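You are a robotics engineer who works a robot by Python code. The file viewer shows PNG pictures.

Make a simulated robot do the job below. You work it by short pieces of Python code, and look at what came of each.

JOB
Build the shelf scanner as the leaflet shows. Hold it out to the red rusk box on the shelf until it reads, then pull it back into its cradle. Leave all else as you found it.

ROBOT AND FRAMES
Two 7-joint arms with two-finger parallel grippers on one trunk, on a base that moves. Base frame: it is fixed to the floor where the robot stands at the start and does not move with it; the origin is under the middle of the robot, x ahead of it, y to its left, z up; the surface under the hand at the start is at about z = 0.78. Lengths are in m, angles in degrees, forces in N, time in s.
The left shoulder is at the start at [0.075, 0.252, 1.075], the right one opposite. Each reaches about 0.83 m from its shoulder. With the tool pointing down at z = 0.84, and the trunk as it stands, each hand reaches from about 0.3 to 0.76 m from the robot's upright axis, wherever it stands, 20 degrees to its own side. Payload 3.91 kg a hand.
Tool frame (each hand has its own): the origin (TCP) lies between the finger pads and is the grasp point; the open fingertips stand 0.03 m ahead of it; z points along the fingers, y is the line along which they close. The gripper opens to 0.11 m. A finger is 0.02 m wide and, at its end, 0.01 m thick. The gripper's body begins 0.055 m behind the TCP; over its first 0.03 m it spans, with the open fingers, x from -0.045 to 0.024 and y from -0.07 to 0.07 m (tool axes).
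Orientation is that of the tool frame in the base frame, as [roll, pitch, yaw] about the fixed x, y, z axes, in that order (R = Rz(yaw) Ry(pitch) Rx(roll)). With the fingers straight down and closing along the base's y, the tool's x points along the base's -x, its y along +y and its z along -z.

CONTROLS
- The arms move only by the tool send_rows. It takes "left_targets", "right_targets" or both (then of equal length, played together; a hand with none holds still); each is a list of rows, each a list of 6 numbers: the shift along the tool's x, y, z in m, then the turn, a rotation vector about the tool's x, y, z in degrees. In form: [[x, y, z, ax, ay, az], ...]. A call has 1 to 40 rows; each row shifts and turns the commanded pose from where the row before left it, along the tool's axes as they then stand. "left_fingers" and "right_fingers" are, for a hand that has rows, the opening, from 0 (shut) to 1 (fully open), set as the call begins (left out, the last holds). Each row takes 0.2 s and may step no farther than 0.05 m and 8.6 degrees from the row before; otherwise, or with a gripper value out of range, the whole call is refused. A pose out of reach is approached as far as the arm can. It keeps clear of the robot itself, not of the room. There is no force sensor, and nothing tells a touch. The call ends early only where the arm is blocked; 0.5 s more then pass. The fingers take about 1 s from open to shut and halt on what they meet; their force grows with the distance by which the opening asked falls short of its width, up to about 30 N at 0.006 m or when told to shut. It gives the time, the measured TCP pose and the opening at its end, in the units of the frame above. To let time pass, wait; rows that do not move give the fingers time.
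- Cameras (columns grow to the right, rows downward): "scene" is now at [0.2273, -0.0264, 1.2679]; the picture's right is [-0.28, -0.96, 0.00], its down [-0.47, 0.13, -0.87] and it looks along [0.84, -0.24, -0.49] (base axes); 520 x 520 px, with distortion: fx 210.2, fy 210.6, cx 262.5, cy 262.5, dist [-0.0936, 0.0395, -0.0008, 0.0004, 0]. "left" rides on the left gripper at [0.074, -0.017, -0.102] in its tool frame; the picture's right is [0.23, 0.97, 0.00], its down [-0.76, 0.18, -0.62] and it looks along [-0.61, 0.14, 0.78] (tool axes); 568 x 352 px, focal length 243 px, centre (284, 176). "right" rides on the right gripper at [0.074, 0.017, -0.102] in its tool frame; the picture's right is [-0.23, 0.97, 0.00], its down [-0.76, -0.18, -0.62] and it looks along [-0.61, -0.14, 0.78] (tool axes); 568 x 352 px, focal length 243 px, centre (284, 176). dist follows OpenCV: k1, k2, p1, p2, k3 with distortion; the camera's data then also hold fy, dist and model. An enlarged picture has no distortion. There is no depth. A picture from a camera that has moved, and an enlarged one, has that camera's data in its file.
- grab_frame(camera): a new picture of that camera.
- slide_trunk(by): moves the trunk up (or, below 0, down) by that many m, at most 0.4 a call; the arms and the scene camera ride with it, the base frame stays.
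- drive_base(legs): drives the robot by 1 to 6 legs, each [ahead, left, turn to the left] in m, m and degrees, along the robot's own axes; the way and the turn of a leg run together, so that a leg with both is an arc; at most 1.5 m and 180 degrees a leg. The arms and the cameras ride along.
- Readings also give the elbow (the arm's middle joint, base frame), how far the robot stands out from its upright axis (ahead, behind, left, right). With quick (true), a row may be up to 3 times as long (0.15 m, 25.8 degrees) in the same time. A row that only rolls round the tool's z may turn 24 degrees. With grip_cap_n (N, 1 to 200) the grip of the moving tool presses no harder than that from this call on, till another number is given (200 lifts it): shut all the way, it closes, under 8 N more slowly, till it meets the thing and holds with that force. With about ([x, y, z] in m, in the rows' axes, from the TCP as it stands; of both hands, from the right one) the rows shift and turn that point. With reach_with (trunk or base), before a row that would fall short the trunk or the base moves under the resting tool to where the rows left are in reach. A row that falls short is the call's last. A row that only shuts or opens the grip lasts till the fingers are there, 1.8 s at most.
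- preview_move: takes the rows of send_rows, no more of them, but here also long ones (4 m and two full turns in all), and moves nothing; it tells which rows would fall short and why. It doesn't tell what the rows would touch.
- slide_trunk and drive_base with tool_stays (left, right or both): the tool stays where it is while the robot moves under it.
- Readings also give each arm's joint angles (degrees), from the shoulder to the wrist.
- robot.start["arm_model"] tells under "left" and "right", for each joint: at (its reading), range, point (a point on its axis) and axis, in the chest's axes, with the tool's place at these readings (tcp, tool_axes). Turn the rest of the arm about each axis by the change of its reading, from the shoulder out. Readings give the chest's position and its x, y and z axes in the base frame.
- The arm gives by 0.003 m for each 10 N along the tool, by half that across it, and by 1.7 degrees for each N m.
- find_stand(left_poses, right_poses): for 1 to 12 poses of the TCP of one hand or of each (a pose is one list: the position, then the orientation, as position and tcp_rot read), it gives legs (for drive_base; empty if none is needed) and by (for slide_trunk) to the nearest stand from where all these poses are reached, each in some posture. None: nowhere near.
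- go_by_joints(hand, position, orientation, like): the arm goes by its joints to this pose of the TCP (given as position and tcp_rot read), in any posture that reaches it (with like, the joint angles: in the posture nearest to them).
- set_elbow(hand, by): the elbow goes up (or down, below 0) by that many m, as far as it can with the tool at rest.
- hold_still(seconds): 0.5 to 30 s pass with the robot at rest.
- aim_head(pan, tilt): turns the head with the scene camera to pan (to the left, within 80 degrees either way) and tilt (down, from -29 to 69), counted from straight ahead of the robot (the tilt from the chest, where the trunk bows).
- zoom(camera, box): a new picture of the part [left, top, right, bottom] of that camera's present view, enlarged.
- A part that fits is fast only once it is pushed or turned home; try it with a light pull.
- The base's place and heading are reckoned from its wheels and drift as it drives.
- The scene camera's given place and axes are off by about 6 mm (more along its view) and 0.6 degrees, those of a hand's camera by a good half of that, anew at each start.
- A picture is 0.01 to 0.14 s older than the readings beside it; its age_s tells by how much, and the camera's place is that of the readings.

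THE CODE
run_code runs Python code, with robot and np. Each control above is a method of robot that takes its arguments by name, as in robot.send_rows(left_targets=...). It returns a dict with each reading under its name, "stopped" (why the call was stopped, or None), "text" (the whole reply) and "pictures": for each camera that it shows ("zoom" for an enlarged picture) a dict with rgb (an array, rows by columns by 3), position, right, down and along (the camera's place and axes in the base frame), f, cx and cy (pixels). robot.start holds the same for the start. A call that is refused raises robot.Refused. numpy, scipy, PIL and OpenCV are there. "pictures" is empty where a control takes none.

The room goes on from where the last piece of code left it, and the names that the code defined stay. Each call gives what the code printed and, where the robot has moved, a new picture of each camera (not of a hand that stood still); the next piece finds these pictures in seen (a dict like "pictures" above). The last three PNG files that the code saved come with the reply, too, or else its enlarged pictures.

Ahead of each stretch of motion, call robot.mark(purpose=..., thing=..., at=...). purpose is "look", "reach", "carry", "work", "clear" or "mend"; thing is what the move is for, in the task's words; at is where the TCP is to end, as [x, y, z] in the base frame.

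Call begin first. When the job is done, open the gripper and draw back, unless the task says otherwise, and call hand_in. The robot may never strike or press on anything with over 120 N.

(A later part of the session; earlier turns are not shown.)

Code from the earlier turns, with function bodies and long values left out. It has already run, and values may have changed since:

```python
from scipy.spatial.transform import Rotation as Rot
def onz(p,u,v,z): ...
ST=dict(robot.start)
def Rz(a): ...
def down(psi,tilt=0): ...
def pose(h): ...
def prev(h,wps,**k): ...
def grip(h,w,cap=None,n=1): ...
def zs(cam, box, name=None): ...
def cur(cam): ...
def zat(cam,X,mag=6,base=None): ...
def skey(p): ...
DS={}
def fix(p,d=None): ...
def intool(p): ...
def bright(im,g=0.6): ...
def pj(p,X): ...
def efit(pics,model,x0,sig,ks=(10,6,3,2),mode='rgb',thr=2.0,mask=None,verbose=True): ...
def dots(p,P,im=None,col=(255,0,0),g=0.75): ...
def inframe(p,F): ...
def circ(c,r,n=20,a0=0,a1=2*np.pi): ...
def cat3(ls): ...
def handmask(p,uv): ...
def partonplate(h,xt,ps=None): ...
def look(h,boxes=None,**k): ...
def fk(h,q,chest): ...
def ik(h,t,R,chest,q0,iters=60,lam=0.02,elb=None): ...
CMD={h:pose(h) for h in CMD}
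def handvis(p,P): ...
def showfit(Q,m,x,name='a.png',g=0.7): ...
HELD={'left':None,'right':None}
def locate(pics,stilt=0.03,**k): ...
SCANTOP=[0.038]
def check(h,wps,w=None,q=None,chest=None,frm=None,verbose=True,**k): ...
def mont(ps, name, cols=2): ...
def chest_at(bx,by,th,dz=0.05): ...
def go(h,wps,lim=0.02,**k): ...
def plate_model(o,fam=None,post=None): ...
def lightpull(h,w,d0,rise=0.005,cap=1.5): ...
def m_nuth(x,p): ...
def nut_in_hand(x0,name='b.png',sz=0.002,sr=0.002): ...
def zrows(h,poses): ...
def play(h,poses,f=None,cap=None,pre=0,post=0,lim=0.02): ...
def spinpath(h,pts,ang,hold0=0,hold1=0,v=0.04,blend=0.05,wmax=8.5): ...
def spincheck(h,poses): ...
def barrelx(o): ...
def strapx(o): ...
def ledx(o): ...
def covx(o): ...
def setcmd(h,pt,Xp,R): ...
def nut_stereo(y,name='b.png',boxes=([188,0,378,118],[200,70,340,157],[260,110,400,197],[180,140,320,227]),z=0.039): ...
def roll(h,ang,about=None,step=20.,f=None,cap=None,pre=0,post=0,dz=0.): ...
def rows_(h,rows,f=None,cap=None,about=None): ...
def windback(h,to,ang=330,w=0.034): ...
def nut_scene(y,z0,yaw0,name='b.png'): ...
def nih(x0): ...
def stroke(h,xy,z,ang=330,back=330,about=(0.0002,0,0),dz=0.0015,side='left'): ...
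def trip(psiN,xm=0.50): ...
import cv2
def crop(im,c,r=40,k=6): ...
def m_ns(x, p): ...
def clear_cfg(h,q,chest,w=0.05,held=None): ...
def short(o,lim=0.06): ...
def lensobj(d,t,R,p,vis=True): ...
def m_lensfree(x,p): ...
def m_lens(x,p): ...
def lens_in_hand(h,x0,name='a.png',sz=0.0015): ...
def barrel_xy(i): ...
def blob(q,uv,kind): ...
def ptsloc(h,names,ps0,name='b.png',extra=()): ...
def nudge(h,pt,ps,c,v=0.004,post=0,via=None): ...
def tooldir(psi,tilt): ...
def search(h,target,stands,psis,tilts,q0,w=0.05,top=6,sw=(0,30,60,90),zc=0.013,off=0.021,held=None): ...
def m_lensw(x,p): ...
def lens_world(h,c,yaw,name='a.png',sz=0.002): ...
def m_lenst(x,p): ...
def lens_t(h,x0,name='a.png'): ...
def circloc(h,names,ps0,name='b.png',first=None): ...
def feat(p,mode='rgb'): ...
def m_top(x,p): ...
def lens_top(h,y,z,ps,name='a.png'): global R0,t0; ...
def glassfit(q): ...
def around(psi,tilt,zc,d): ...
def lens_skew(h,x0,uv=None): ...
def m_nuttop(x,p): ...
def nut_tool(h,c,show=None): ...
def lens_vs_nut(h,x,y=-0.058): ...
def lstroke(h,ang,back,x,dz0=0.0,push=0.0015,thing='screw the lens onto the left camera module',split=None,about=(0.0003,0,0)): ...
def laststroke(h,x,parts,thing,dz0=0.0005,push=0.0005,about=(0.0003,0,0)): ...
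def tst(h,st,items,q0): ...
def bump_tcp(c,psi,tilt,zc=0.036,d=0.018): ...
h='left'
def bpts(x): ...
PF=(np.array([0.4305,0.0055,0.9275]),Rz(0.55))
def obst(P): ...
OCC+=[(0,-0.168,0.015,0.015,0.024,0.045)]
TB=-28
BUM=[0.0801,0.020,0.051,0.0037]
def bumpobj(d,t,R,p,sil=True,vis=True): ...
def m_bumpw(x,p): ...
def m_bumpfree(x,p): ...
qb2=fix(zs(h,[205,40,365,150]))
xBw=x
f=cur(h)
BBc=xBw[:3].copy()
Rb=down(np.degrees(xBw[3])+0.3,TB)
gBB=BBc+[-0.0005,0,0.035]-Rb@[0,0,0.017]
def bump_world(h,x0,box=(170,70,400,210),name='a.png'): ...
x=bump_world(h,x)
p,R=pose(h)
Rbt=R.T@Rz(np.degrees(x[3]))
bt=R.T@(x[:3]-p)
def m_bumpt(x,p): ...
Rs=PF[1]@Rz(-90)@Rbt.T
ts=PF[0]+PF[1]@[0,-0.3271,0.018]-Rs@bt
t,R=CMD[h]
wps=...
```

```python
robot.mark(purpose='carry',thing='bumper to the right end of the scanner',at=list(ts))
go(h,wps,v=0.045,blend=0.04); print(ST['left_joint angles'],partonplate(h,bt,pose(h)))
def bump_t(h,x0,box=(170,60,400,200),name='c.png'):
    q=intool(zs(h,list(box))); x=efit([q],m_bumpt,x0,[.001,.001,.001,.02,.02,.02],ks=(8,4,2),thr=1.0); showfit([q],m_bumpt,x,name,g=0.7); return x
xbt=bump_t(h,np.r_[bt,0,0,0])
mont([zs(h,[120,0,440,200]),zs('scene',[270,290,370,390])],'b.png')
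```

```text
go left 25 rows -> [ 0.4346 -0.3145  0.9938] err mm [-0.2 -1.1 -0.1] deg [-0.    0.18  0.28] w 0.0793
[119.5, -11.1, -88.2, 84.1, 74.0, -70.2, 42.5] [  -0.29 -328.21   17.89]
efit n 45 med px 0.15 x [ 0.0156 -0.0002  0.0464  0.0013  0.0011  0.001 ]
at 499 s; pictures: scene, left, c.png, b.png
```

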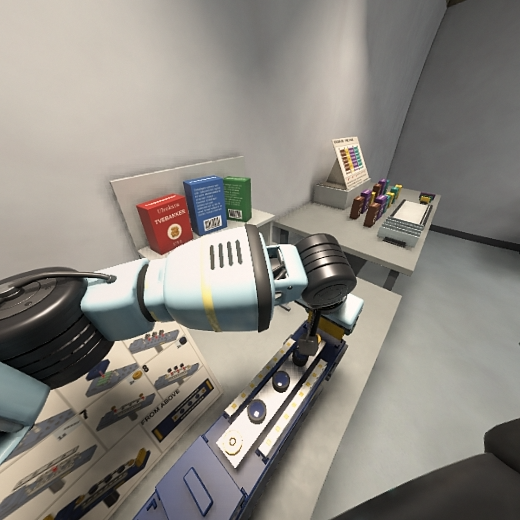

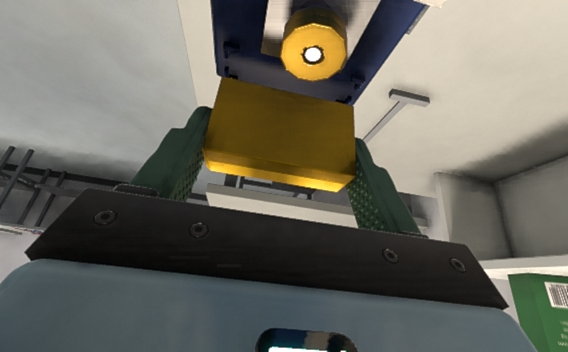

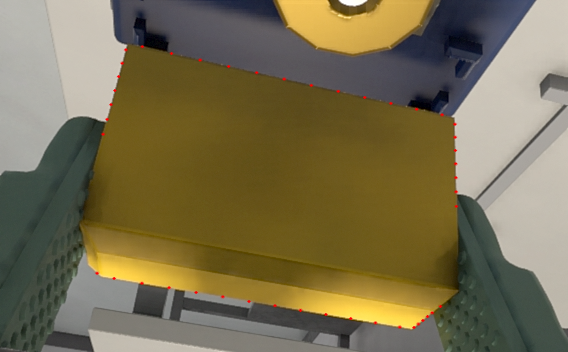

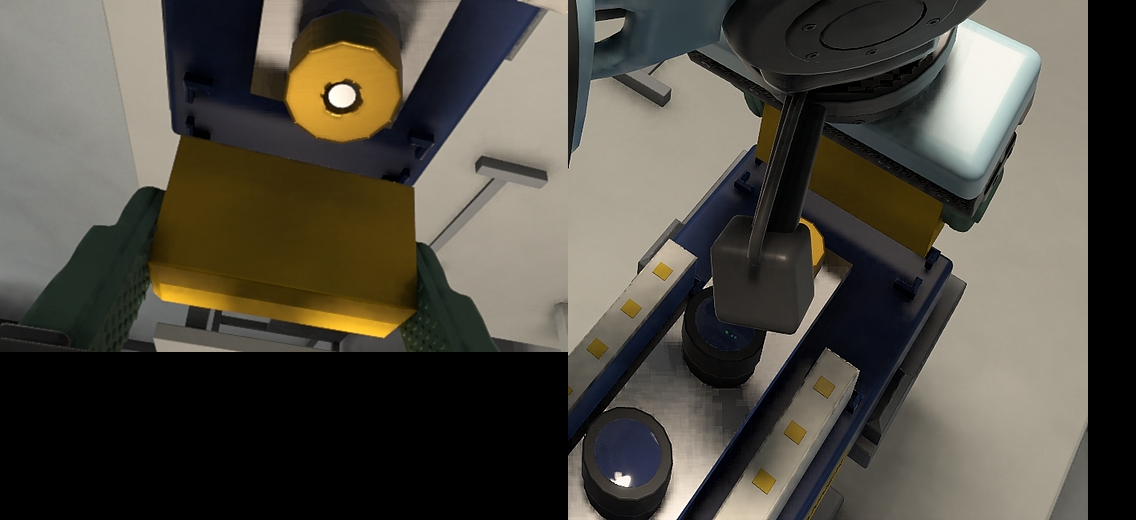

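```python
bt=xbt[:3].copy(); Rbt=Rot.from_rotvec(xbt[3:6]).as_matrix()@Rbt
BBX=([195,15,295,77],[310,45,410,107],[240,0,400,99],[195,40,295,102],[340,0,440,62])
_hv=handmask
def handmask(p,uv):
    k=_hv(p,uv)
    if p.get('cam')=='left' and HELD['left'] is not None:
        q=intool(p); M=bumpobj(BUM,bt,Rbt,q,sil=False,vis=False); hull=cv2.convexHull(pj(q,M[0]).astype(np.float32))
        k=k&np.array([cv2.pointPolygonTest(hull,(float(a),float(b)),True)<-6 for a,b in uv],bool)
    return k
P,ps=look(h,boxes=BBX,show_=[0,1,2,4],sp=0.004,syaw=0.8); print(partonplate(h,bt,ps), Rot.from_matrix(PF[1].T@ps[1]@Rbt@Rz(90)).as_rotvec(degrees=True).round(2))
def bump_scene(y,z,name='b.png',yaw=-90):
    Sa=[zat('scene',PF[0]+PF[1]@c,mag=7) for c in([-0.03,-0.29,0.01],[0,-0.12,0.02],[0,-0.03,0.01],[0,-0.20,0.01])]; locate(Sa,sp=0.004,stilt=0.1,syaw=0.8)
    q=inframe(zat('scene',PF[0]+PF[1]@[0,y,0.01],mag=8),PF); M=bumpobj(BUM,np.array([0,y,z]) if np.isscalar(z) else z,Rz(yaw),q,vis=False); Mp=plate_model(q['position'])
    im=dots(q,np.vstack([M[0][M[2]],Mp[0][Mp[2]]]),g=0.6); mont([im,bright(q['rgb'],0.6)],name); return q
q=bump_scene(-0.3271,partonplate(h,bt,ps)/1000)
```

```text
Traceback (most recent call last):
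  File "code110", line 13, in plate_model
    return cat3(L+[f(o) for f in EXTRA])
                   ~^^^
  File "code129", line 5, in barrelx
    def barrelx(o): return cat3([circ([0,y,MOD[3]-0.0008],MOD[2],24) for i,y in enumerate((-0.108,-0.168,-0.228)) if 'barrel%d'%i not in EXC])
                           ~~~~^^^^^^^^^^^^^^^^^^^^^^^^^^^^^^^^^^^^^^^^^^^^^^^^^^^^^^^^^^^^^^^^^^^^^^^^^^^^^^^^^^^^^^^^^^^^^^^^^^^^^^^^^^^^^^^
  File "code25", line 22, in cat3
    def cat3(ls): return tuple(np.concatenate([l[k] if len(l)>k else np.ones(len(l[0]),bool) for l in ls]) for k in range(3))
                         ~~~~~^^^^^^^^^^^^^^^^^^^^^^^^^^^^^^^^^^^^^^^^^^^^^^^^^^^^^^^^^^^^^^^^^^^^^^^^^^^^^^^^^^^^^^^^^^^^^^^
  File "code25", line 22, in <genexpr>
    def cat3(ls): return tuple(np.concatenate([l[k] if len(l)>k else np.ones(len(l[0]),bool) for l in ls]) for k in range(3))
                               ~~~~~~~~~~~~~~^^^^^^^^^^^^^^^^^^^^^^^^^^^^^^^^^^^^^^^^^^^^^^^^^^^^^^^^^^^^^
ValueError: need at least one array to concatenate
at 499 s; pictures: 1496_zoom.png, 1497_zoom.png, 1498_zoom.png
```

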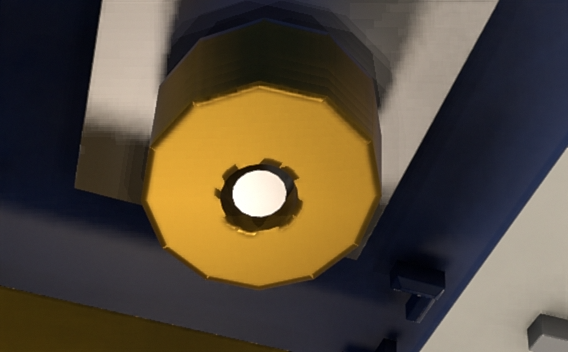

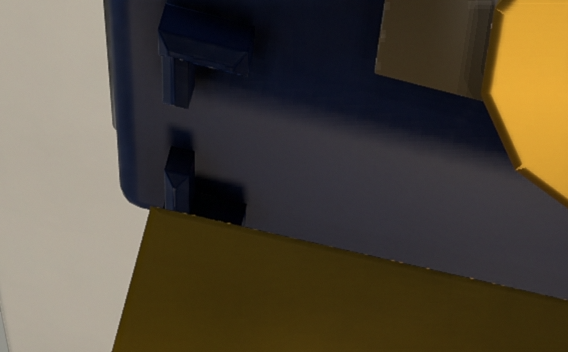

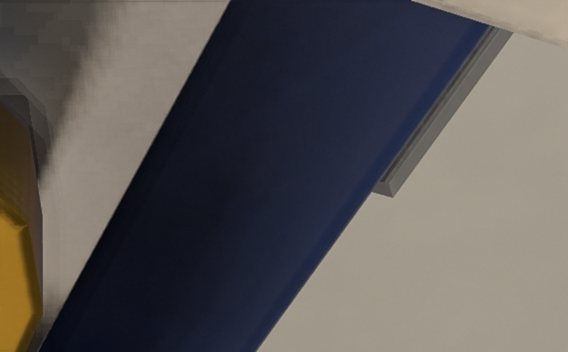

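```python
def tipx(o): return cat3([circ([0,y,0.0369],0.0029,16) for y in(-0.058,-0.278)])
EXTRA=[covx,tipx,strapx,ledx]
OCC=[b for b in OCC if not (b[2]==0.0135)]+[(0,-0.058,0.0135,0.0135,0.026,0.0355),(0,-0.278,0.0135,0.0135,0.026,0.0355)]
P,ps=look(h,boxes=BBX,show_=[0,1,2,4],sp=0.004,syaw=0.8); print(partonplate(h,bt,ps), Rot.from_matrix(PF[1].T@ps[1]@Rbt@Rz(90)).as_rotvec(degrees=True).round(2))
def bump_scene(y,z,name='b.png',yaw=-90):
    Sa=[zat('scene',PF[0]+PF[1]@c,mag=7) for c in([-0.03,-0.29,0.01],[0,-0.12,0.02],[0,-0.03,0.01],[0,-0.20,0.01])]; locate(Sa,sp=0.004,stilt=0.1,syaw=0.8)
    q=inframe(zat('scene',PF[0]+PF[1]@[0,y,0.01],mag=8),PF); M=bumpobj(BUM,np.array([0,y,z]) if np.isscalar(z) else z,Rz(yaw),q,vis=False); Mp=plate_model(q['position'])
    im=dots(q,np.vstack([M[0][M[2]],Mp[0][Mp[2]]]),g=0.6); mont([im,bright(q['rgb'],0.6)],name); return q
q=bump_scene(-0.3271,partonplate(h,bt,ps)/1000)
```

```text
coarse [0.002  0.003  0.     0.     0.     0.0262]
locate: shift mm [-1.  -0.8  1.8] [-0.5   0.54 -0.44] TCP on plate [   0.3 -321.7   67.4] rot [ -0.69 -28.42 -89.74]
[  -0.4  -330.12   19.18] [-0.36  0.82 -0.33]
coarse [0.001 0.001 0.    0.    0.    0.   ]
locate: shift mm [ 1.   1.7 -0.2] [-0.36  0.23 -0.11] TCP on plate [-79.2 -23.6 395.3] rot [-55.2    0.42  40.96]
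at 499 s; pictures: a.png, b.png
```

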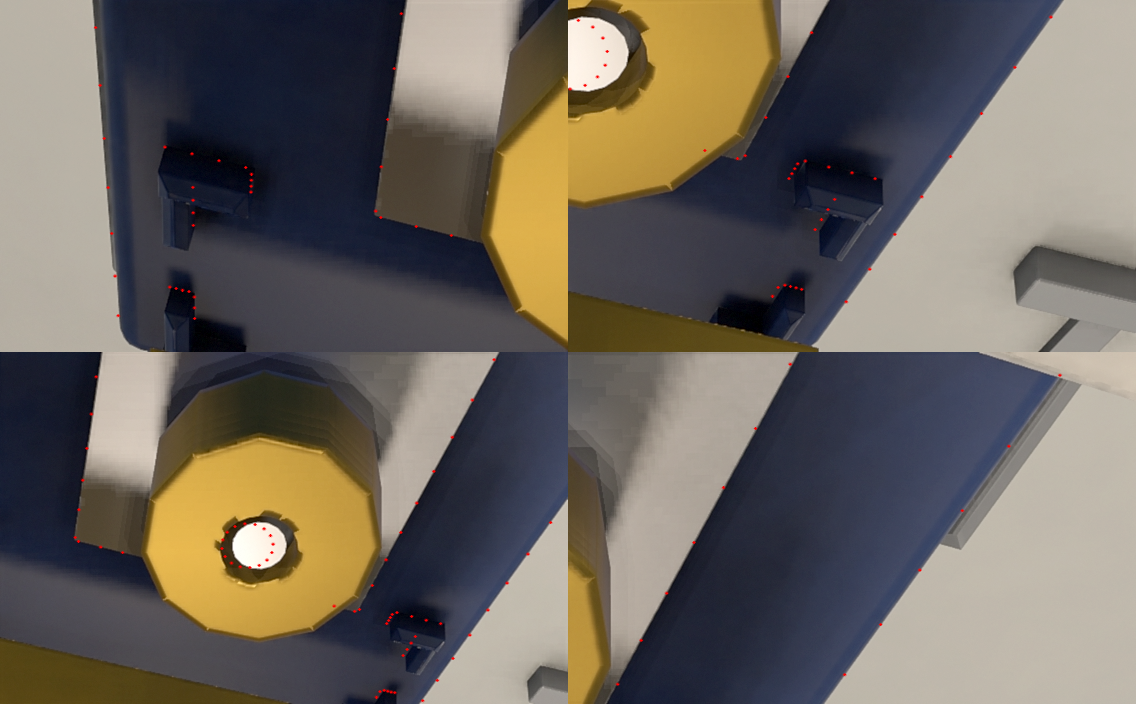

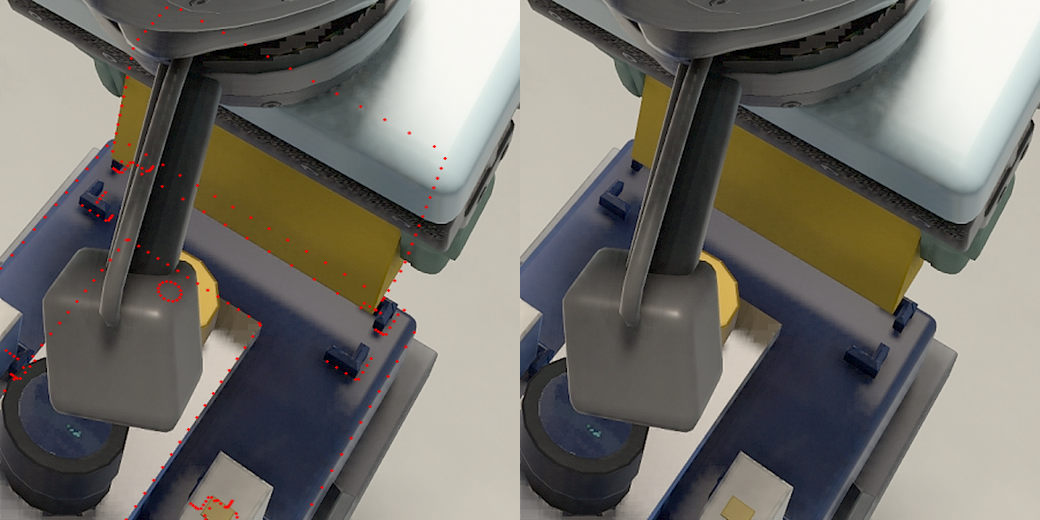

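```python
EXTRA=[covx,tipx,ledx]
def look2(h,boxes,show_=None):
    P=[zs(h,b) for b in boxes]; DS.pop(skey(P[0]),None); locate(P,sp=0.004,syaw=0.8,stilt=0.004,verbose=False); return P,locate(P,sp=0.003,syaw=0.8,stilt=0.004,ks=(6,4,2),show_=show_)
def berr(ps,c,yaw=-90): e=partonplate(h,bt,ps)-np.array(c)*1000; a=Rot.from_matrix(PF[1].T@ps[1]@Rbt@Rz(-yaw)).as_rotvec(degrees=True); print('bumper off seat',e.round(2),'turned',a.round(2)); return e,a
SRc=np.array([0,-0.3271,0]); P,ps=look2(h,BBX); e,a=berr(ps,SRc)
def nudge_b(ps,c,z,yaw=-90,via=None,v=0.004,post=0):
    e,a=berr(ps,c,yaw); t,R=CMD[h]; R2=Rz(-a[2])@R; pt=t+R@bt; d=PF[1]@(np.array([0,0,z])-e/1000); w=[]
    if via is not None: w.append((pt+[d[0],d[1],via]-R2@bt,R2))
    go(h,w+[(pt+d-R2@bt,R2)],v=v,blend=0.001,post=post)
nudge_b(ps,SRc,0.009,v=0.005)
P,ps=look2(h,BBX,show_=[0,1,2,3]); e,a=berr(ps,SRc); q=bump_scene(-0.3271,partonplate(h,bt,ps)/1000)
```

```text
coarse [0.002  0.001  0.     0.     0.     0.0349]
locate: shift mm [-1.8 -0.5  0.4] [ 0.   0.  -1.7] TCP on plate [  -0.5 -321.4   66. ] rot [ -0.07 -27.93 -91.29]
bumper off seat [-0.94 -2.24 17.7 ] turned [ 0.14  0.28 -1.58]
bumper off seat [-0.94 -2.24 17.7 ] turned [ 0.14  0.28 -1.58]
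go left 4 rows -> [ 0.4365 -0.3114  0.9844] err mm [ 1.  -0.2 -0.8] deg [ 0.08  0.44 -0.54] w 0.0793
coarse [0.002 0.002 0.    0.    0.    0.   ]
locate: shift mm [-1.8 -1.8  0.3] [ 0.   -0.   -0.01] TCP on plate [   1.1 -319.    56.3] rot [ -0.26 -27.82 -88.55]
bumper off seat [0.88 0.21 7.94] turned [0.23 0.45 1.07]
coarse [0.     0.     0.     0.     0.     0.0087]
locate: shift mm [2.1 1.5 0.6] [-0.26  0.46 -0.27] TCP on plate [-78.1 -23.9 396.1] rot [-54.97   0.52  40.79]
at 500 s; pictures: scene, left, a.png, b.png
```

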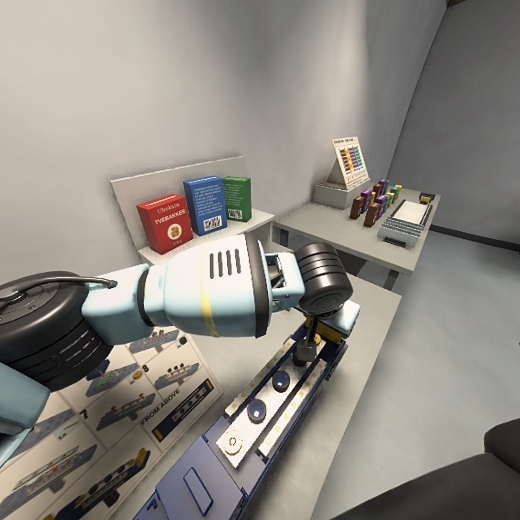

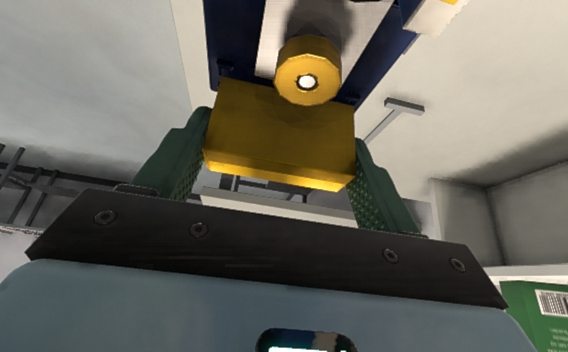

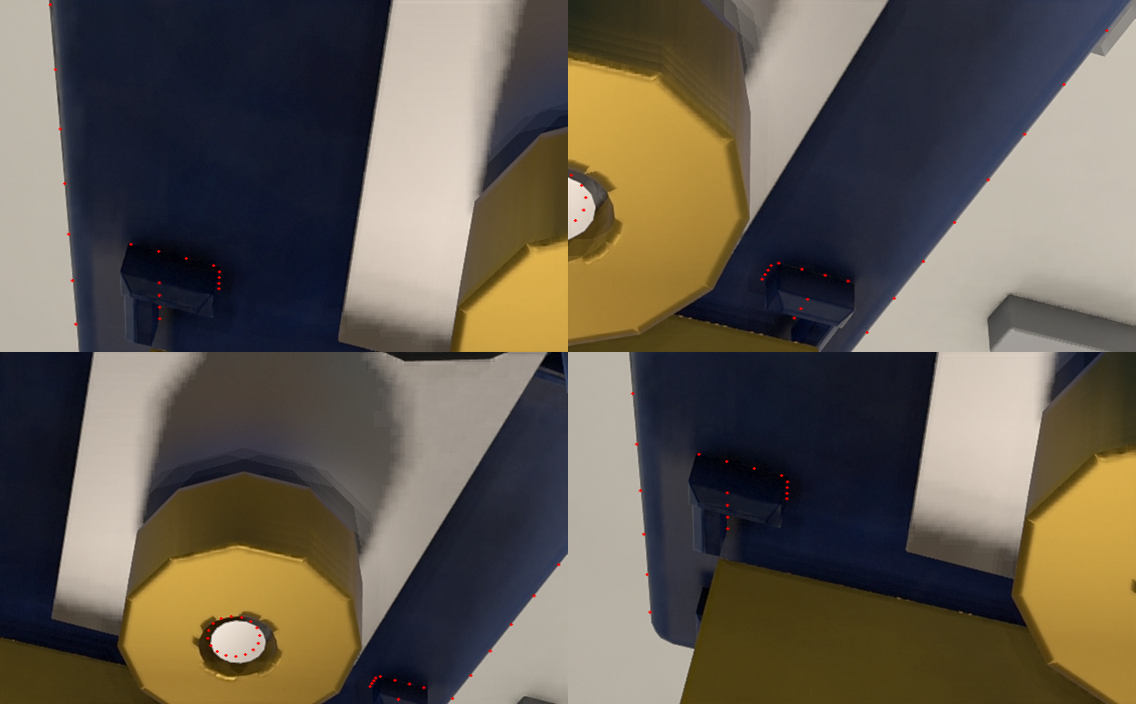

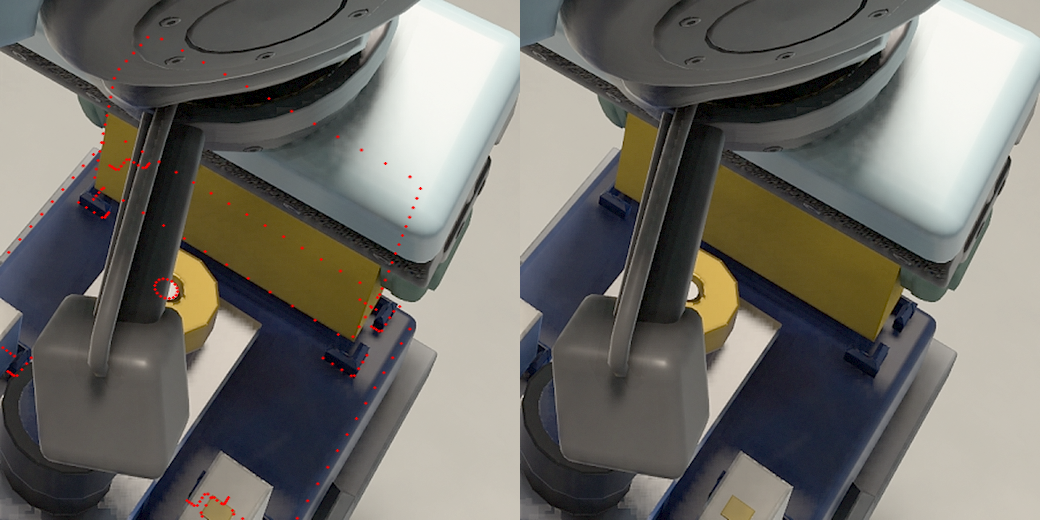

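```python
robot.mark(purpose='work',thing='press the bumper into the right seat',at=list(CMD[h][0]-[0,0,0.008]))
t,R=CMD[h]; R2=Rz(-0.9)@R; pt=t+R@bt
go(h,[(pt+[-0.0006,-0.0002,-0.0015]-R2@bt,R2),(pt+[-0.0006,-0.0002,-0.0079-0.0075]-R2@bt,R2)],v=0.0035,blend=0.001,post=1)
xbt=bump_t(h,np.r_[bt,0,0,0]); P,ps=look2(h,BBX,show_=[0,1,2,3]); e,a=berr(ps,SRc); q=bump_scene(-0.3271,0.0)
```

```text
go left 7 rows -> [ 0.4356 -0.3114  0.9761] err mm [ 0.6 -0.   6.3] deg [-0.1  -0.   -0.11] w 0.0793
efit n 42 med px 0.27 x [ 0.016  -0.0002  0.0461  0.0015  0.0118  0.0005]
coarse [0.003  0.001  0.     0.     0.     0.0087]
locate: shift mm [-2.3 -0.8  1.1] [-0.   -0.    0.11] TCP on plate [   0.1 -318.9   49.4] rot [  0.2  -28.09 -89.17]
bumper off seat [0.2  0.12 1.09] turned [-0.03  0.04  0.67]
coarse [0.001 0.001 0.    0.    0.    0.   ]
locate: shift mm [2.4 0.9 0.8] [-0.2   0.51 -0.21] TCP on plate [-78.3 -23.7 396.6] rot [-54.93   0.52  40.85]
at 502 s; pictures: scene, left, c.png, a.png, b.png
```

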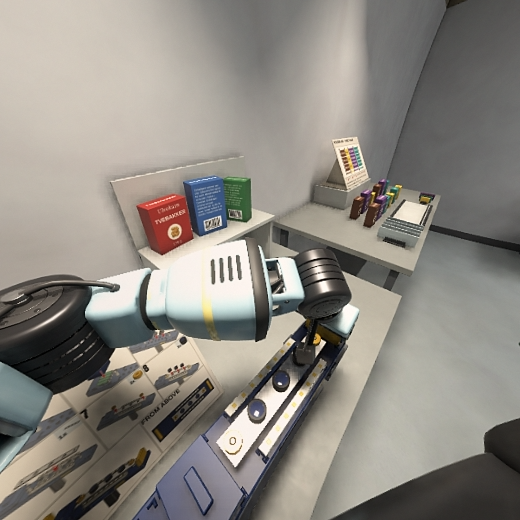

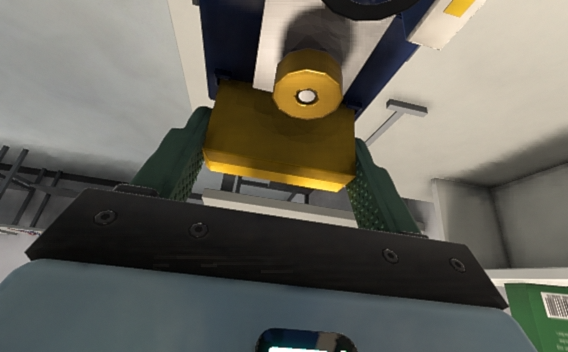

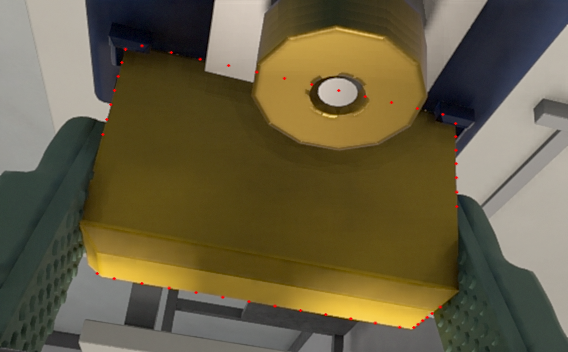

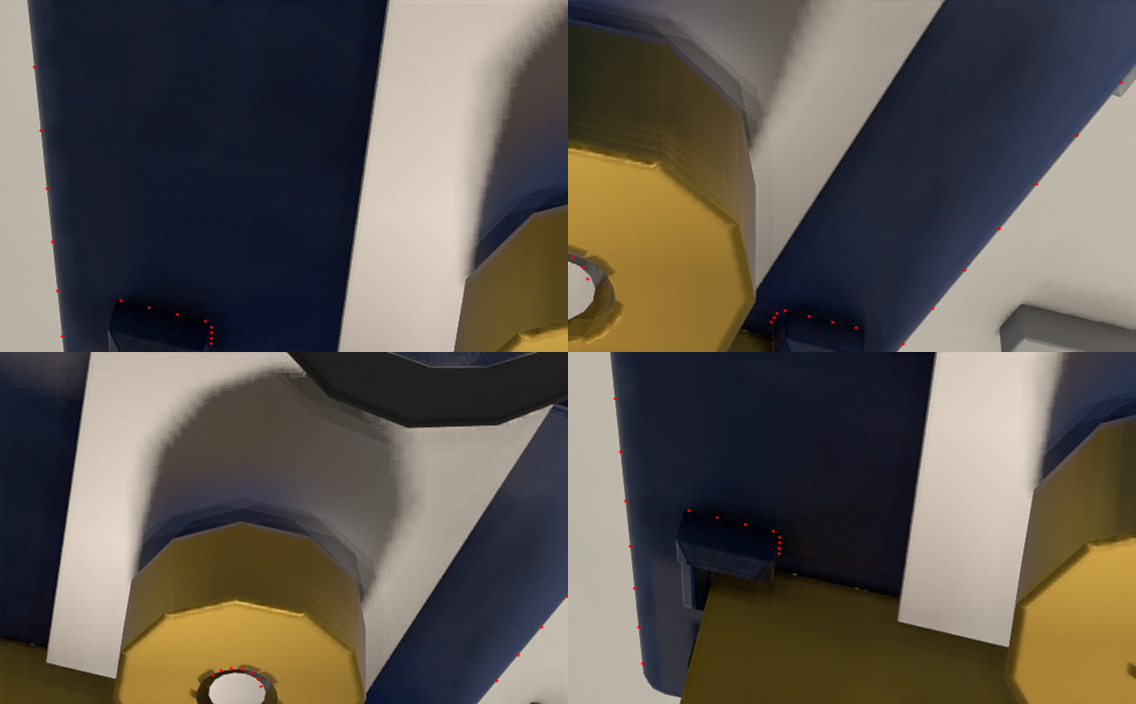

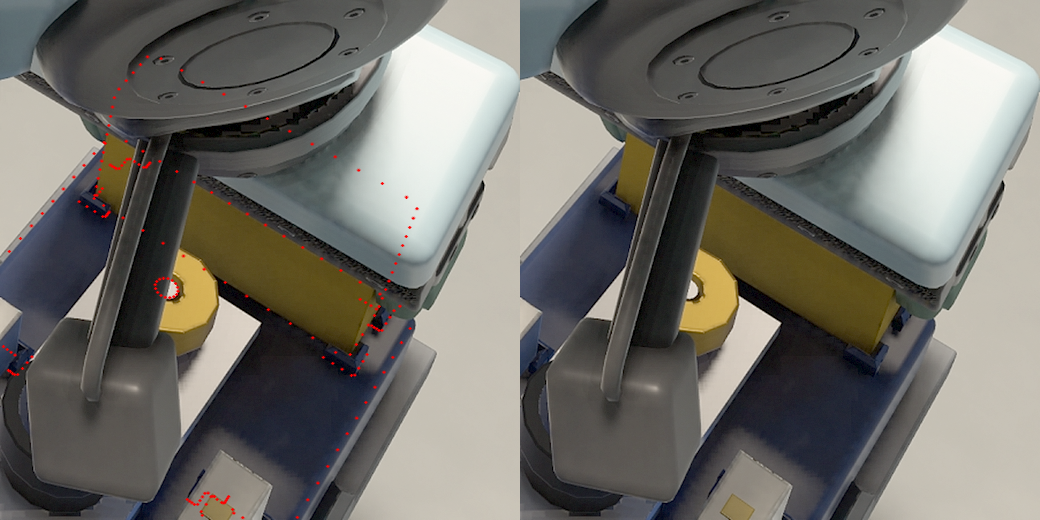

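```python
robot.mark(purpose='work',thing='try the bumper with a light pull',at=list(CMD[h][0]+[0,0,0.012]))
z0=pose(h)[0][2]; lightpull(h,0.0793,0.007,rise=0.0055)
dz=pose(h)[0][2]-z0; Rm=pose(h)[1]
q=intool(zs(h,[170,60,400,200])); xb2=efit([q],m_bumpt,np.r_[bt+Rm.T@[0,0,-0.003],0,0,0],[.003,.001,.003,.01,.01,.01],ks=(14,8,4,2),thr=1.0); showfit([q],m_bumpt,xb2,'a.png',g=0.7)
print('rose %.1f'%(dz*1000),'bumper moved in hand (world mm)',(Rm@(xb2[:3]-xbt[:3])*1000).round(1)); q=bump_scene(-0.3271,0.0)
```

```text
go left 1 rows -> [ 0.4356 -0.3115  0.9761] err mm [ 0.6 -0.1 -0.7] deg [-0.1  -0.   -0.11] w 0.0793
go left 5 rows -> [ 0.4358 -0.3118  0.9793] err mm [ 0.8 -0.4 -3. ] deg [-0.2   0.17 -0.1 ] w 0.0798
efit n 40 med px 0.38 x [ 0.0164 -0.0001  0.0487 -0.0038  0.0027 -0.0028]
rose 3.2 bumper moved in hand (world mm) [ 0.1 -0.8 -2.5]
coarse [0.002 0.001 0.    0.    0.    0.   ]
locate: shift mm [ 1.5 -1.5  1.7] [ 0.18  0.4  -0.28] TCP on plate [-78.7 -27.2 397.2] rot [-54.67   0.18  40.79]
at 503 s; pictures: scene, a.png, b.png
```

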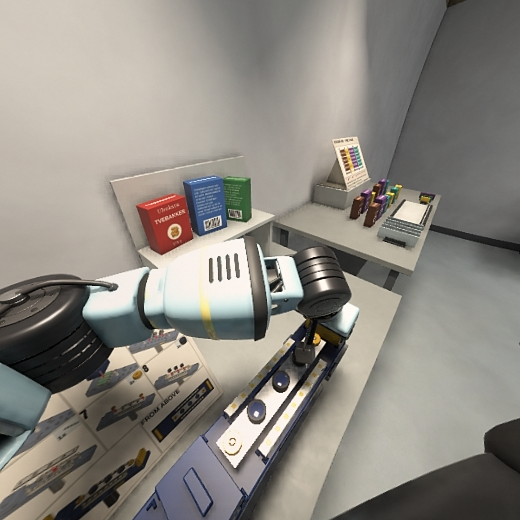

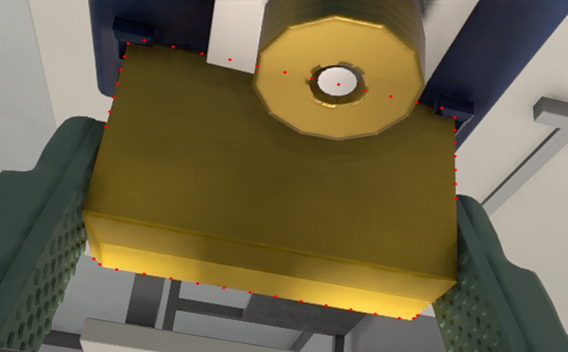

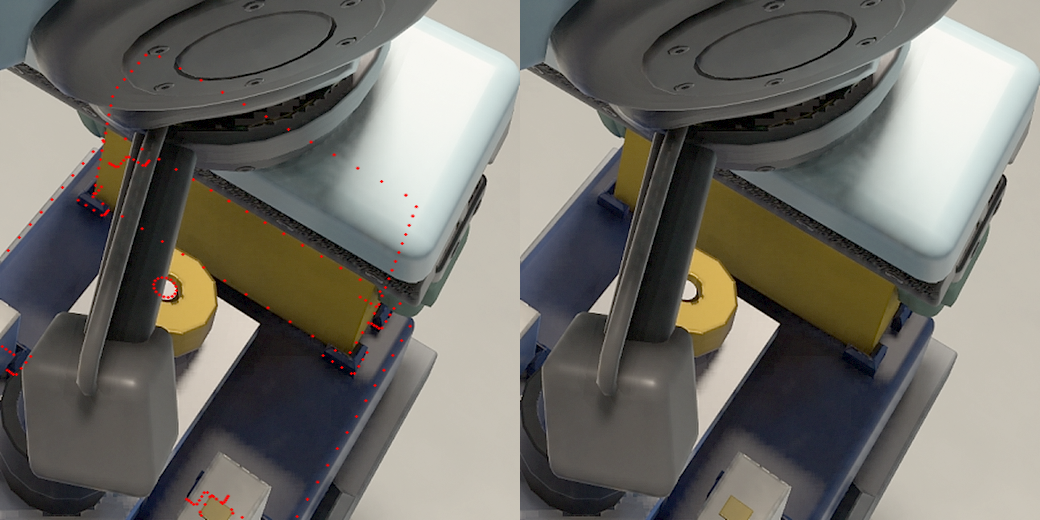

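```python
s0=zs('scene',[290,300,360,370]); z1=pose(h)[0][2]; t,R=CMD[h]; go(h,[(t+[0,0,0.0035],R)],v=0.003)
q=intool(zs(h,[170,60,400,200])); xb3=efit([q],m_bumpt,np.r_[xb2[:3]+Rm.T@[0,0,-0.0015],0,0,0],[.003,.001,.003,.01,.01,.01],ks=(14,8,4,2),thr=1.0); showfit([q],m_bumpt,xb3,'a.png',g=0.7)
print('rose %.1f'%((pose(h)[0][2]-z1)*1000),'bumper moved in hand (world mm)',(Rm@(xb3[:3]-xb2[:3])*1000).round(1))
mont([bright(s0['rgb'],0.6),bright(zs('scene',[290,300,360,370])['rgb'],0.6)],'b.png')
```

```text
go left 3 rows -> [ 0.4354 -0.3119  0.983 ] err mm [ 0.4 -0.5 -2.8] deg [-0.2   0.08 -0.06] w 0.0799
efit n 41 med px 0.36 x [ 0.0175 -0.0001  0.0509 -0.0047 -0.0141 -0.0016]
rose 3.7 bumper moved in hand (world mm) [ 0.  -0.1 -2.5]
at 504 s; pictures: scene, left, a.png, b.png
```

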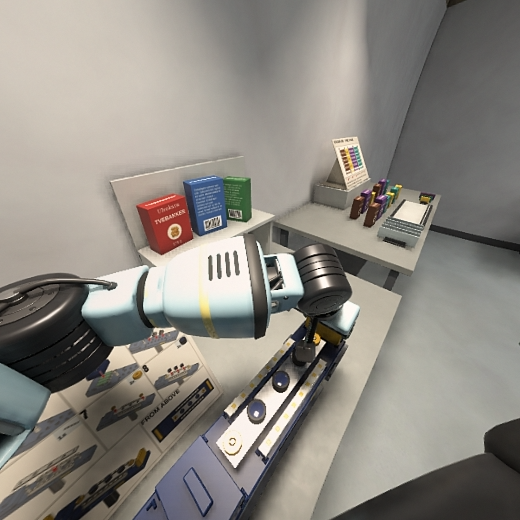

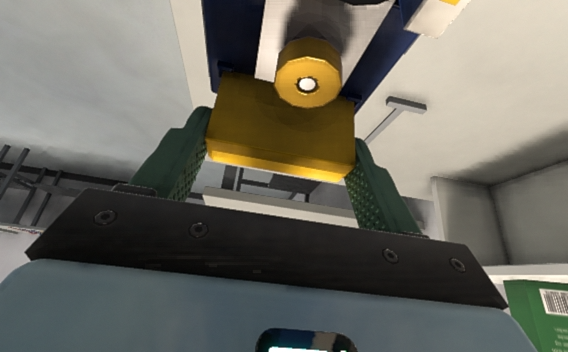

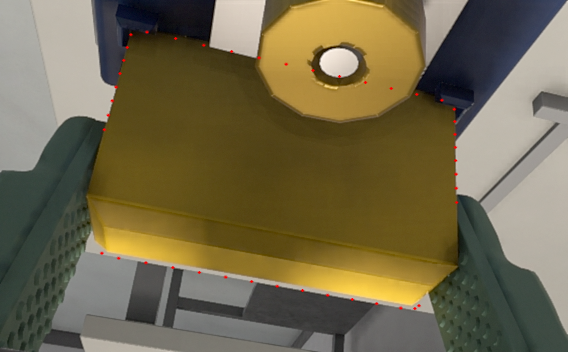

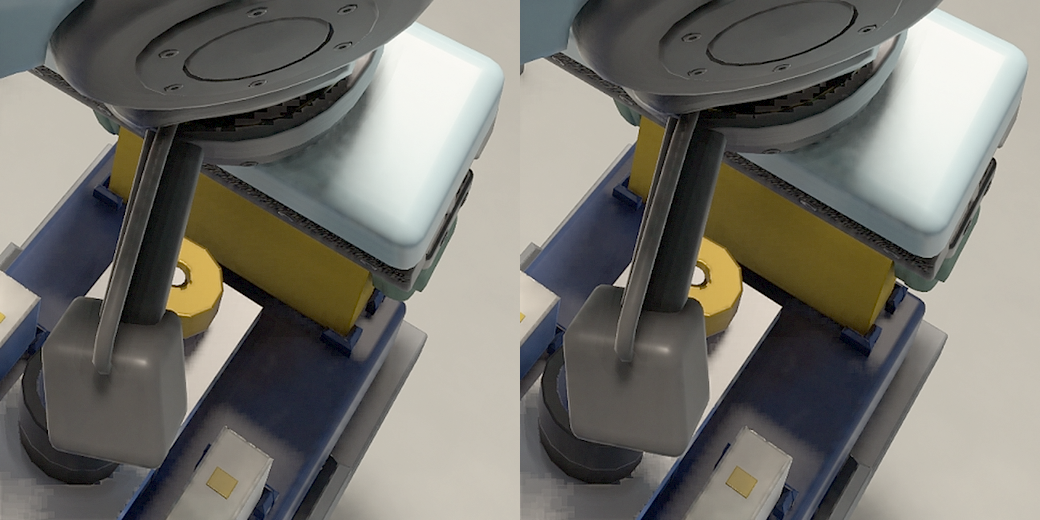

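```python
OCC+=[(0,-0.3271,0.04,0.01,0,0.051)]; SCANTOP[0]=0.052
def tostand(st):
    bx,by,bt_=ST['robot x, y, heading']; D=Rz(bt_-st[2]); return lambda t,R:(np.array([bx,by,0])+D@(np.array(t)-[st[0],st[1],0]),D@R)
def prev_at(h,st,wps):
    T=tostand(st); rows=[]; p,R=pose(h)
    for t,Rn in wps:
        t,Rn=T(t,Rn); rows.append([float(v) for v in list(R.T@(t-p))+list(Rot.from_matrix(R.T@Rn).as_rotvec(degrees=True))]); p,R=t,Rn
    return robot.preview_move(**{h+'_targets':rows})['text']
HY=-0.130
WP=[([0.32,-0.30,0.99],down(150,45)),([0.33,HY,0.897],down(180,90)),([0.423,HY,0.897],down(180,90)),([0.423,HY,0.92],down(180,90)),([0.46,-0.15,0.99],down(180,75)),([0.56,-0.19,1.12],down(180,30)),([0.66,-0.218,1.13],down(180,0)),([0.75,-0.218,1.12],down(180,0)),([0.76,-0.218,1.06],down(180,0))]
print(ST['chest position'],ST['right_joint angles'])
for st in [(0.0,0.0,0),(0.0,-0.1,0),(0.05,-0.05,0),(0.05,0.0,0),(0.05,-0.1,10),(0.08,-0.05,10),(0.05,-0.1,20),(0.03,-0.15,20),(0.05,-0.05,30),(0.1,0.05,-15)]:
    print(st,prev_at('right',st,WP)[:330].replace('\n',' | '))
mont([np.zeros((8,8,3),np.uint8)],'a.png')
```

```text
[0.2315, 0.0865, 1.1449] [139.4, 109.8, -86.4, 132.3, 101.4, -113.6, -20.2]
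(0.0, 0.0, 0) right hand would fall short: row 1, 2, 3, 4, 5, 6, 8, 9 (row 1: joint 4 at its end (1 is at the shoulder); short by 0.155 m and 84.0 degrees; no clear posture reaches the last pose from here; it does with the base 0.2 m ahead and 0.0 to the left; with reach_with the robot looks for a place from which the rows are in reach)
(0.0, -0.1, 0) right hand would fall short: row 1, 2, 3, 4, 5, 6, 7, 8, 9 (row 1: joint 4 at its end (1 is at the shoulder); short by 0.242 m and 90.0 degrees; no clear posture reaches the last pose from here; it does with the base 0.2 m ahead and 0.0 to the left; with reach_with the robot looks for a place from which the rows are in reach)
(0.05, -0.05, 0) right hand would fall short: row 1, 2, 3, 4, 5, 6, 7, 8, 9 (row 1: joint 4 at its end (1 is at the shoulder); short by 0.197 m and 90.0 degrees; no clear posture reaches the last pose from here; it does with the base 0.1 m ahead and 0.0 to the left; it does with the tool turned by [6.0, -29.0, 0.0] degrees about the base axes; w
(0.05, 0.0, 0) right hand would fall short: row 1, 2, 3, 4, 5, 6, 8, 9 (row 1: joint 4 at its end (1 is at the shoulder); short by 0.154 m and 88.0 degrees; no clear posture reaches the last pose from here; it does with the base 0.1 m ahead and 0.0 to the left; it does with the tool turned by [6.0, -29.0, 0.0] degrees about the base axes; with
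(0.05, -0.1, 10) right hand would fall short: row 1, 2, 3, 4, 5, 6, 7 (row 1: joint 4 at its end (1 is at the shoulder); short by 0.205 m and 84.0 degrees; another posture of the arm reaches the last pose; with reach_with the robot looks for a place from which the rows are in reach)
(0.08, -0.05, 10) right hand would fall short: row 1, 2, 3, 4, 5, 6 (row 1: joint 4 at its end (1 is at the shoulder); short by 0.175 m and 84.0 degrees; another posture of the arm reaches the last pose; with reach_with the robot looks for a place from which the rows are in reach)
(0.05, -0.1, 20) right hand would fall short: row 1, 2, 3, 4, 5, 6 (row 1: joint 4 at its end (1 is at the shoulder); short by 0.182 m and 78.0 degrees; another posture of the arm reaches the last pose; with reach_with the robot looks for a place from which the rows are in reach)
(0.03, -0.15, 20) right hand would fall short: row 1, 2, 3, 4, 5, 6 (row 1: joint 4 at its end (1 is at the shoulder); short by 0.208 m and 78.0 degrees; another posture of the arm reaches the last pose; with reach_with the robot looks for a place from which the rows are in reach)
(0.05, -0.05, 30) right hand would fall short: row 1, 2, 3, 4, 5, 6 (row 1: joint 4 at its end (1 is at the shoulder); short by 0.163 m and 70.0 degrees; another posture of the arm reaches the last pose; with reach_with the robot looks for a place from which the rows are in reach)
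(0.1, 0.05, -15) right hand would fall short: row 1, 2, 3, 4, 5, 6, 7, 8, 9 (row 1: joint 4 at its end (1 is at the shoulder); short by 0.173 m and 99.0 degrees; no clear posture reaches the last pose from here; it does with the base 0.1 m ahead and 0.0 to the left; it does with the tool turned by [-9.0, -28.0, 0.0] degrees about the base axes;
at 504 s; pictures: scene, a.png
```

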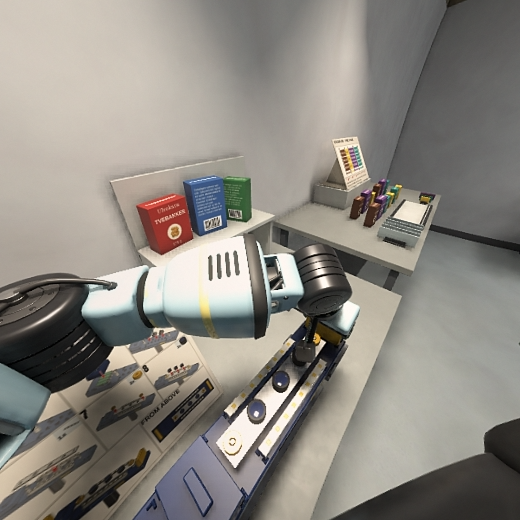

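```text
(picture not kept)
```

```python
qc=np.array(ST['right_joint angles'])
def jpath(st,q0,q1,n=6):
    ch=chest_at(*st,0.05); return [fk('right',q0+(q1-q0)*s,ch)[:2] for s in np.linspace(0,1,n+1)[1:]]
WP2=[([0.423,HY,0.897],down(180,90)),([0.425,HY,0.92],down(180,90)),([0.46,-0.15,0.98],down(180,72)),([0.52,-0.19,1.08],down(180,35)),([0.57,-0.218,1.12],down(180,0)),([0.63,-0.218,1.115],down(180,-5))]
CAND={}
for st in [(-0.06,0.06,0),(-0.03,0.06,0),(-0.06,0.0,0),(-0.03,0.0,0),(-0.06,-0.05,10),(-0.03,0.1,0),(0.0,0.1,0),(0.0,0.05,-10)]:
    ch=chest_at(*st,0.05); qp,e,pts=ik('right',np.array([0.335,HY,0.897]),down(180,90),ch,np.array([20,45,-45,125,-50,-45,-90.]),iters=150)
    jp=jpath(st,qc,qp); CAND[st]=jp
    print(st,'e%.3f'%e,qp.round(),'elb',pts[3].round(2),'xmax',max(t[0] for t,R in jp).round(2),'|',prev_at('right',st,jp+WP2)[:260].replace('\n',' | '))
for t,R in CAND[(-0.06,0.06,0)]: print(t.round(3),R[:,2].round(2),R[:,0].round(2))
mont([np.zeros((8,8,3),np.uint8)],'a.png')
```

```text
(-0.06, 0.06, 0) e0.000 [  18.   40.  -46.  139.  -64.  -61. -103.] elb [-0.02 -0.39  0.87] xmax 0.42 | right hand would fall short: row 9, 10, 11, 12 (row 9: the arm would meet the other arm; short by 0.032 m and 8.0 degrees; no clear posture reaches the last pose from here; it does with the base 0.1 m ahead and 0.0 to the left; it does with the tool turned by 
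(-0.03, 0.06, 0) e0.000 [  13.   41.  -47.  141.  -69.  -61. -101.] elb [-0.01 -0.4   0.87] xmax 0.44 | right hand would fall short: row 9, 10, 11, 12 (row 9: the arm would meet the other arm; short by 0.021 m and 5.0 degrees; another posture of the arm reaches the last pose; with reach_with the robot looks for a place from which the rows are in reach)
(-0.06, 0.0, 0) e0.000 [  23.   29.  -53.  135.  -67.  -63. -110.] elb [-0.   -0.39  0.83] xmax 0.43 | right hand would fall short: row 4, 5, 6, 7, 8, 9, 10, 11, 12 (row 4: the arm would meet the other arm; short by 0.088 m and 19.0 degrees; no clear posture reaches the last pose from here; it does with the base 0.1 m ahead and 0.0 to the left; it does with the
(-0.03, 0.0, 0) e0.000 [  18.   30.  -55.  137.  -72.  -64. -109.] elb [ 0.   -0.4   0.83] xmax 0.45 | right hand would fall short: row 9, 10, 11, 12 (row 9: the arm would meet the other arm; short by 0.023 m and 6.0 degrees; another posture of the arm reaches the last pose; with reach_with the robot looks for a place from which the rows are in reach)
(-0.06, -0.05, 10) e0.000 [  19.   25.  -54.  135.  -75.  -71. -111.] elb [ 0.04 -0.41  0.82] xmax 0.48 | right hand would fall short: row 4, 5, 6, 7, 8, 9, 10, 11, 12 (row 4: the arm would meet the other arm; short by 0.102 m and 21.0 degrees; another posture of the arm reaches the last pose; with reach_with the robot looks for a place from which the rows are in 
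(-0.03, 0.1, 0) e0.000 [  9.  49. -41. 143. -68. -60. -94.] elb [-0.02 -0.39  0.91] xmax 0.43 | right hand would fall short: row 9, 10, 11, 12 (row 9: the arm would meet the other arm; short by 0.006 m and 2.0 degrees; another posture of the arm reaches the last pose; with reach_with the robot looks for a place from which the rows are in reach)
(0.0, 0.1, 0) e0.010 [  5.  51. -44. 143. -76. -62. -90.] elb [-0.   -0.4   0.92] xmax 0.45 | right hand would fall short: row 9, 10, 11, 12 (row 9: joint 4 at its end (1 is at the shoulder); short by 0.051 m and 13.0 degrees; another posture of the arm reaches the last pose; with reach_with the robot looks for a place from which the rows are in reach)
(0.0, 0.05, -10) e0.000 [  18.   35.  -55.  139.  -67.  -56. -108.] elb [-0.04 -0.37  0.85] xmax 0.42 | right hand would fall short: row 9, 10, 11, 12 (row 9: the arm would meet the other arm; short by 0.022 m and 6.0 degrees; no clear posture reaches the last pose from here; it does with the base 0.1 m ahead and 0.0 to the left; it does with the tool turned by 
[ 0.274 -0.447  1.02 ] [ 0.15 -0.39 -0.91] [-0.45 -0.84  0.29]
[ 0.361 -0.416  0.987] [ 0.43 -0.53 -0.74] [-0.08 -0.83  0.55]
[ 0.417 -0.336  0.942] [ 0.71 -0.41 -0.57] [ 0.22 -0.65  0.73]
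[ 0.424 -0.24   0.905] [ 0.9  -0.17 -0.4 ] [ 0.3  -0.41  0.86]
[ 0.39  -0.166  0.891] [ 0.98 -0.01 -0.2 ] [ 0.19 -0.22  0.96]
[ 0.335 -0.13   0.897] [1. 0. 0.] [-0. -0.  1.]
at 504 s; pictures: scene, a.png
```

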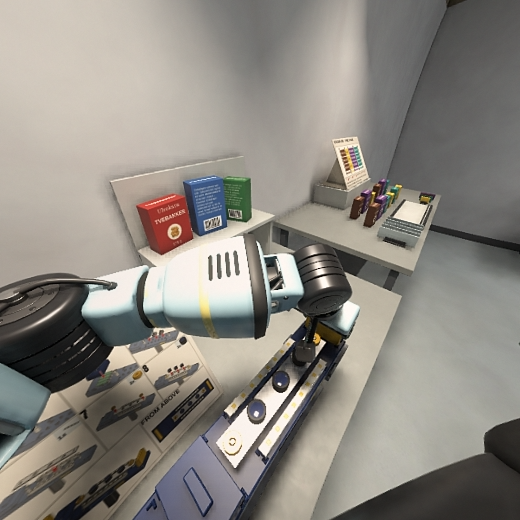

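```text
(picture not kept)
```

```python
h='left'; HELD[h]=None; t,R=CMD[h]
wps=[(t+[0,0.006,0.04],R),(np.array([0.50,-0.22,1.07]),down(-60,-15)),(np.array([0.60,-0.07,1.08]),down(-10,0))]
b=check(h,wps,w=0.095,blend=0.03); r=prev(h,wps,frm=CMD[h],v=0.04,blend=0.03)
if 'every row' in r['text']:
    robot.mark(purpose='clear',thing='right bumper',at=list(wps[-1][0]))
    grip(h,0.095,cap=200); go(h,wps,v=0.04,blend=0.03); print(ST['left_joint angles'],ST['left_elbow'])
q=bump_scene(-0.3271,0.0)
```

```text
left ik err 0.000 end q [ 127   25  -79  105  103 -102  106] | hand-scanner 0.000
13 rows: every row is in reach
grip left 0.0948 [0.4352, -0.3123, 0.9845] None
go left 13 rows -> [ 0.6009 -0.0683  1.0794] err mm [ 0.9  1.7 -0.6] deg [-0.13 -0.18  0.1 ] w 0.0948
[128.2, 25.1, -79.9, 105.1, 103.9, -101.5, 105.8] [0.7041, 0.2137, 1.2008]
coarse [0.002 0.001 0.    0.    0.    0.   ]
locate: shift mm [2.1 2.3 0.1] [-0.38  0.47 -0.36] TCP on plate [-77.8 -23.4 394.5] rot [-55.06   0.61  40.7 ]
at 508 s; pictures: scene, left, b.png
```

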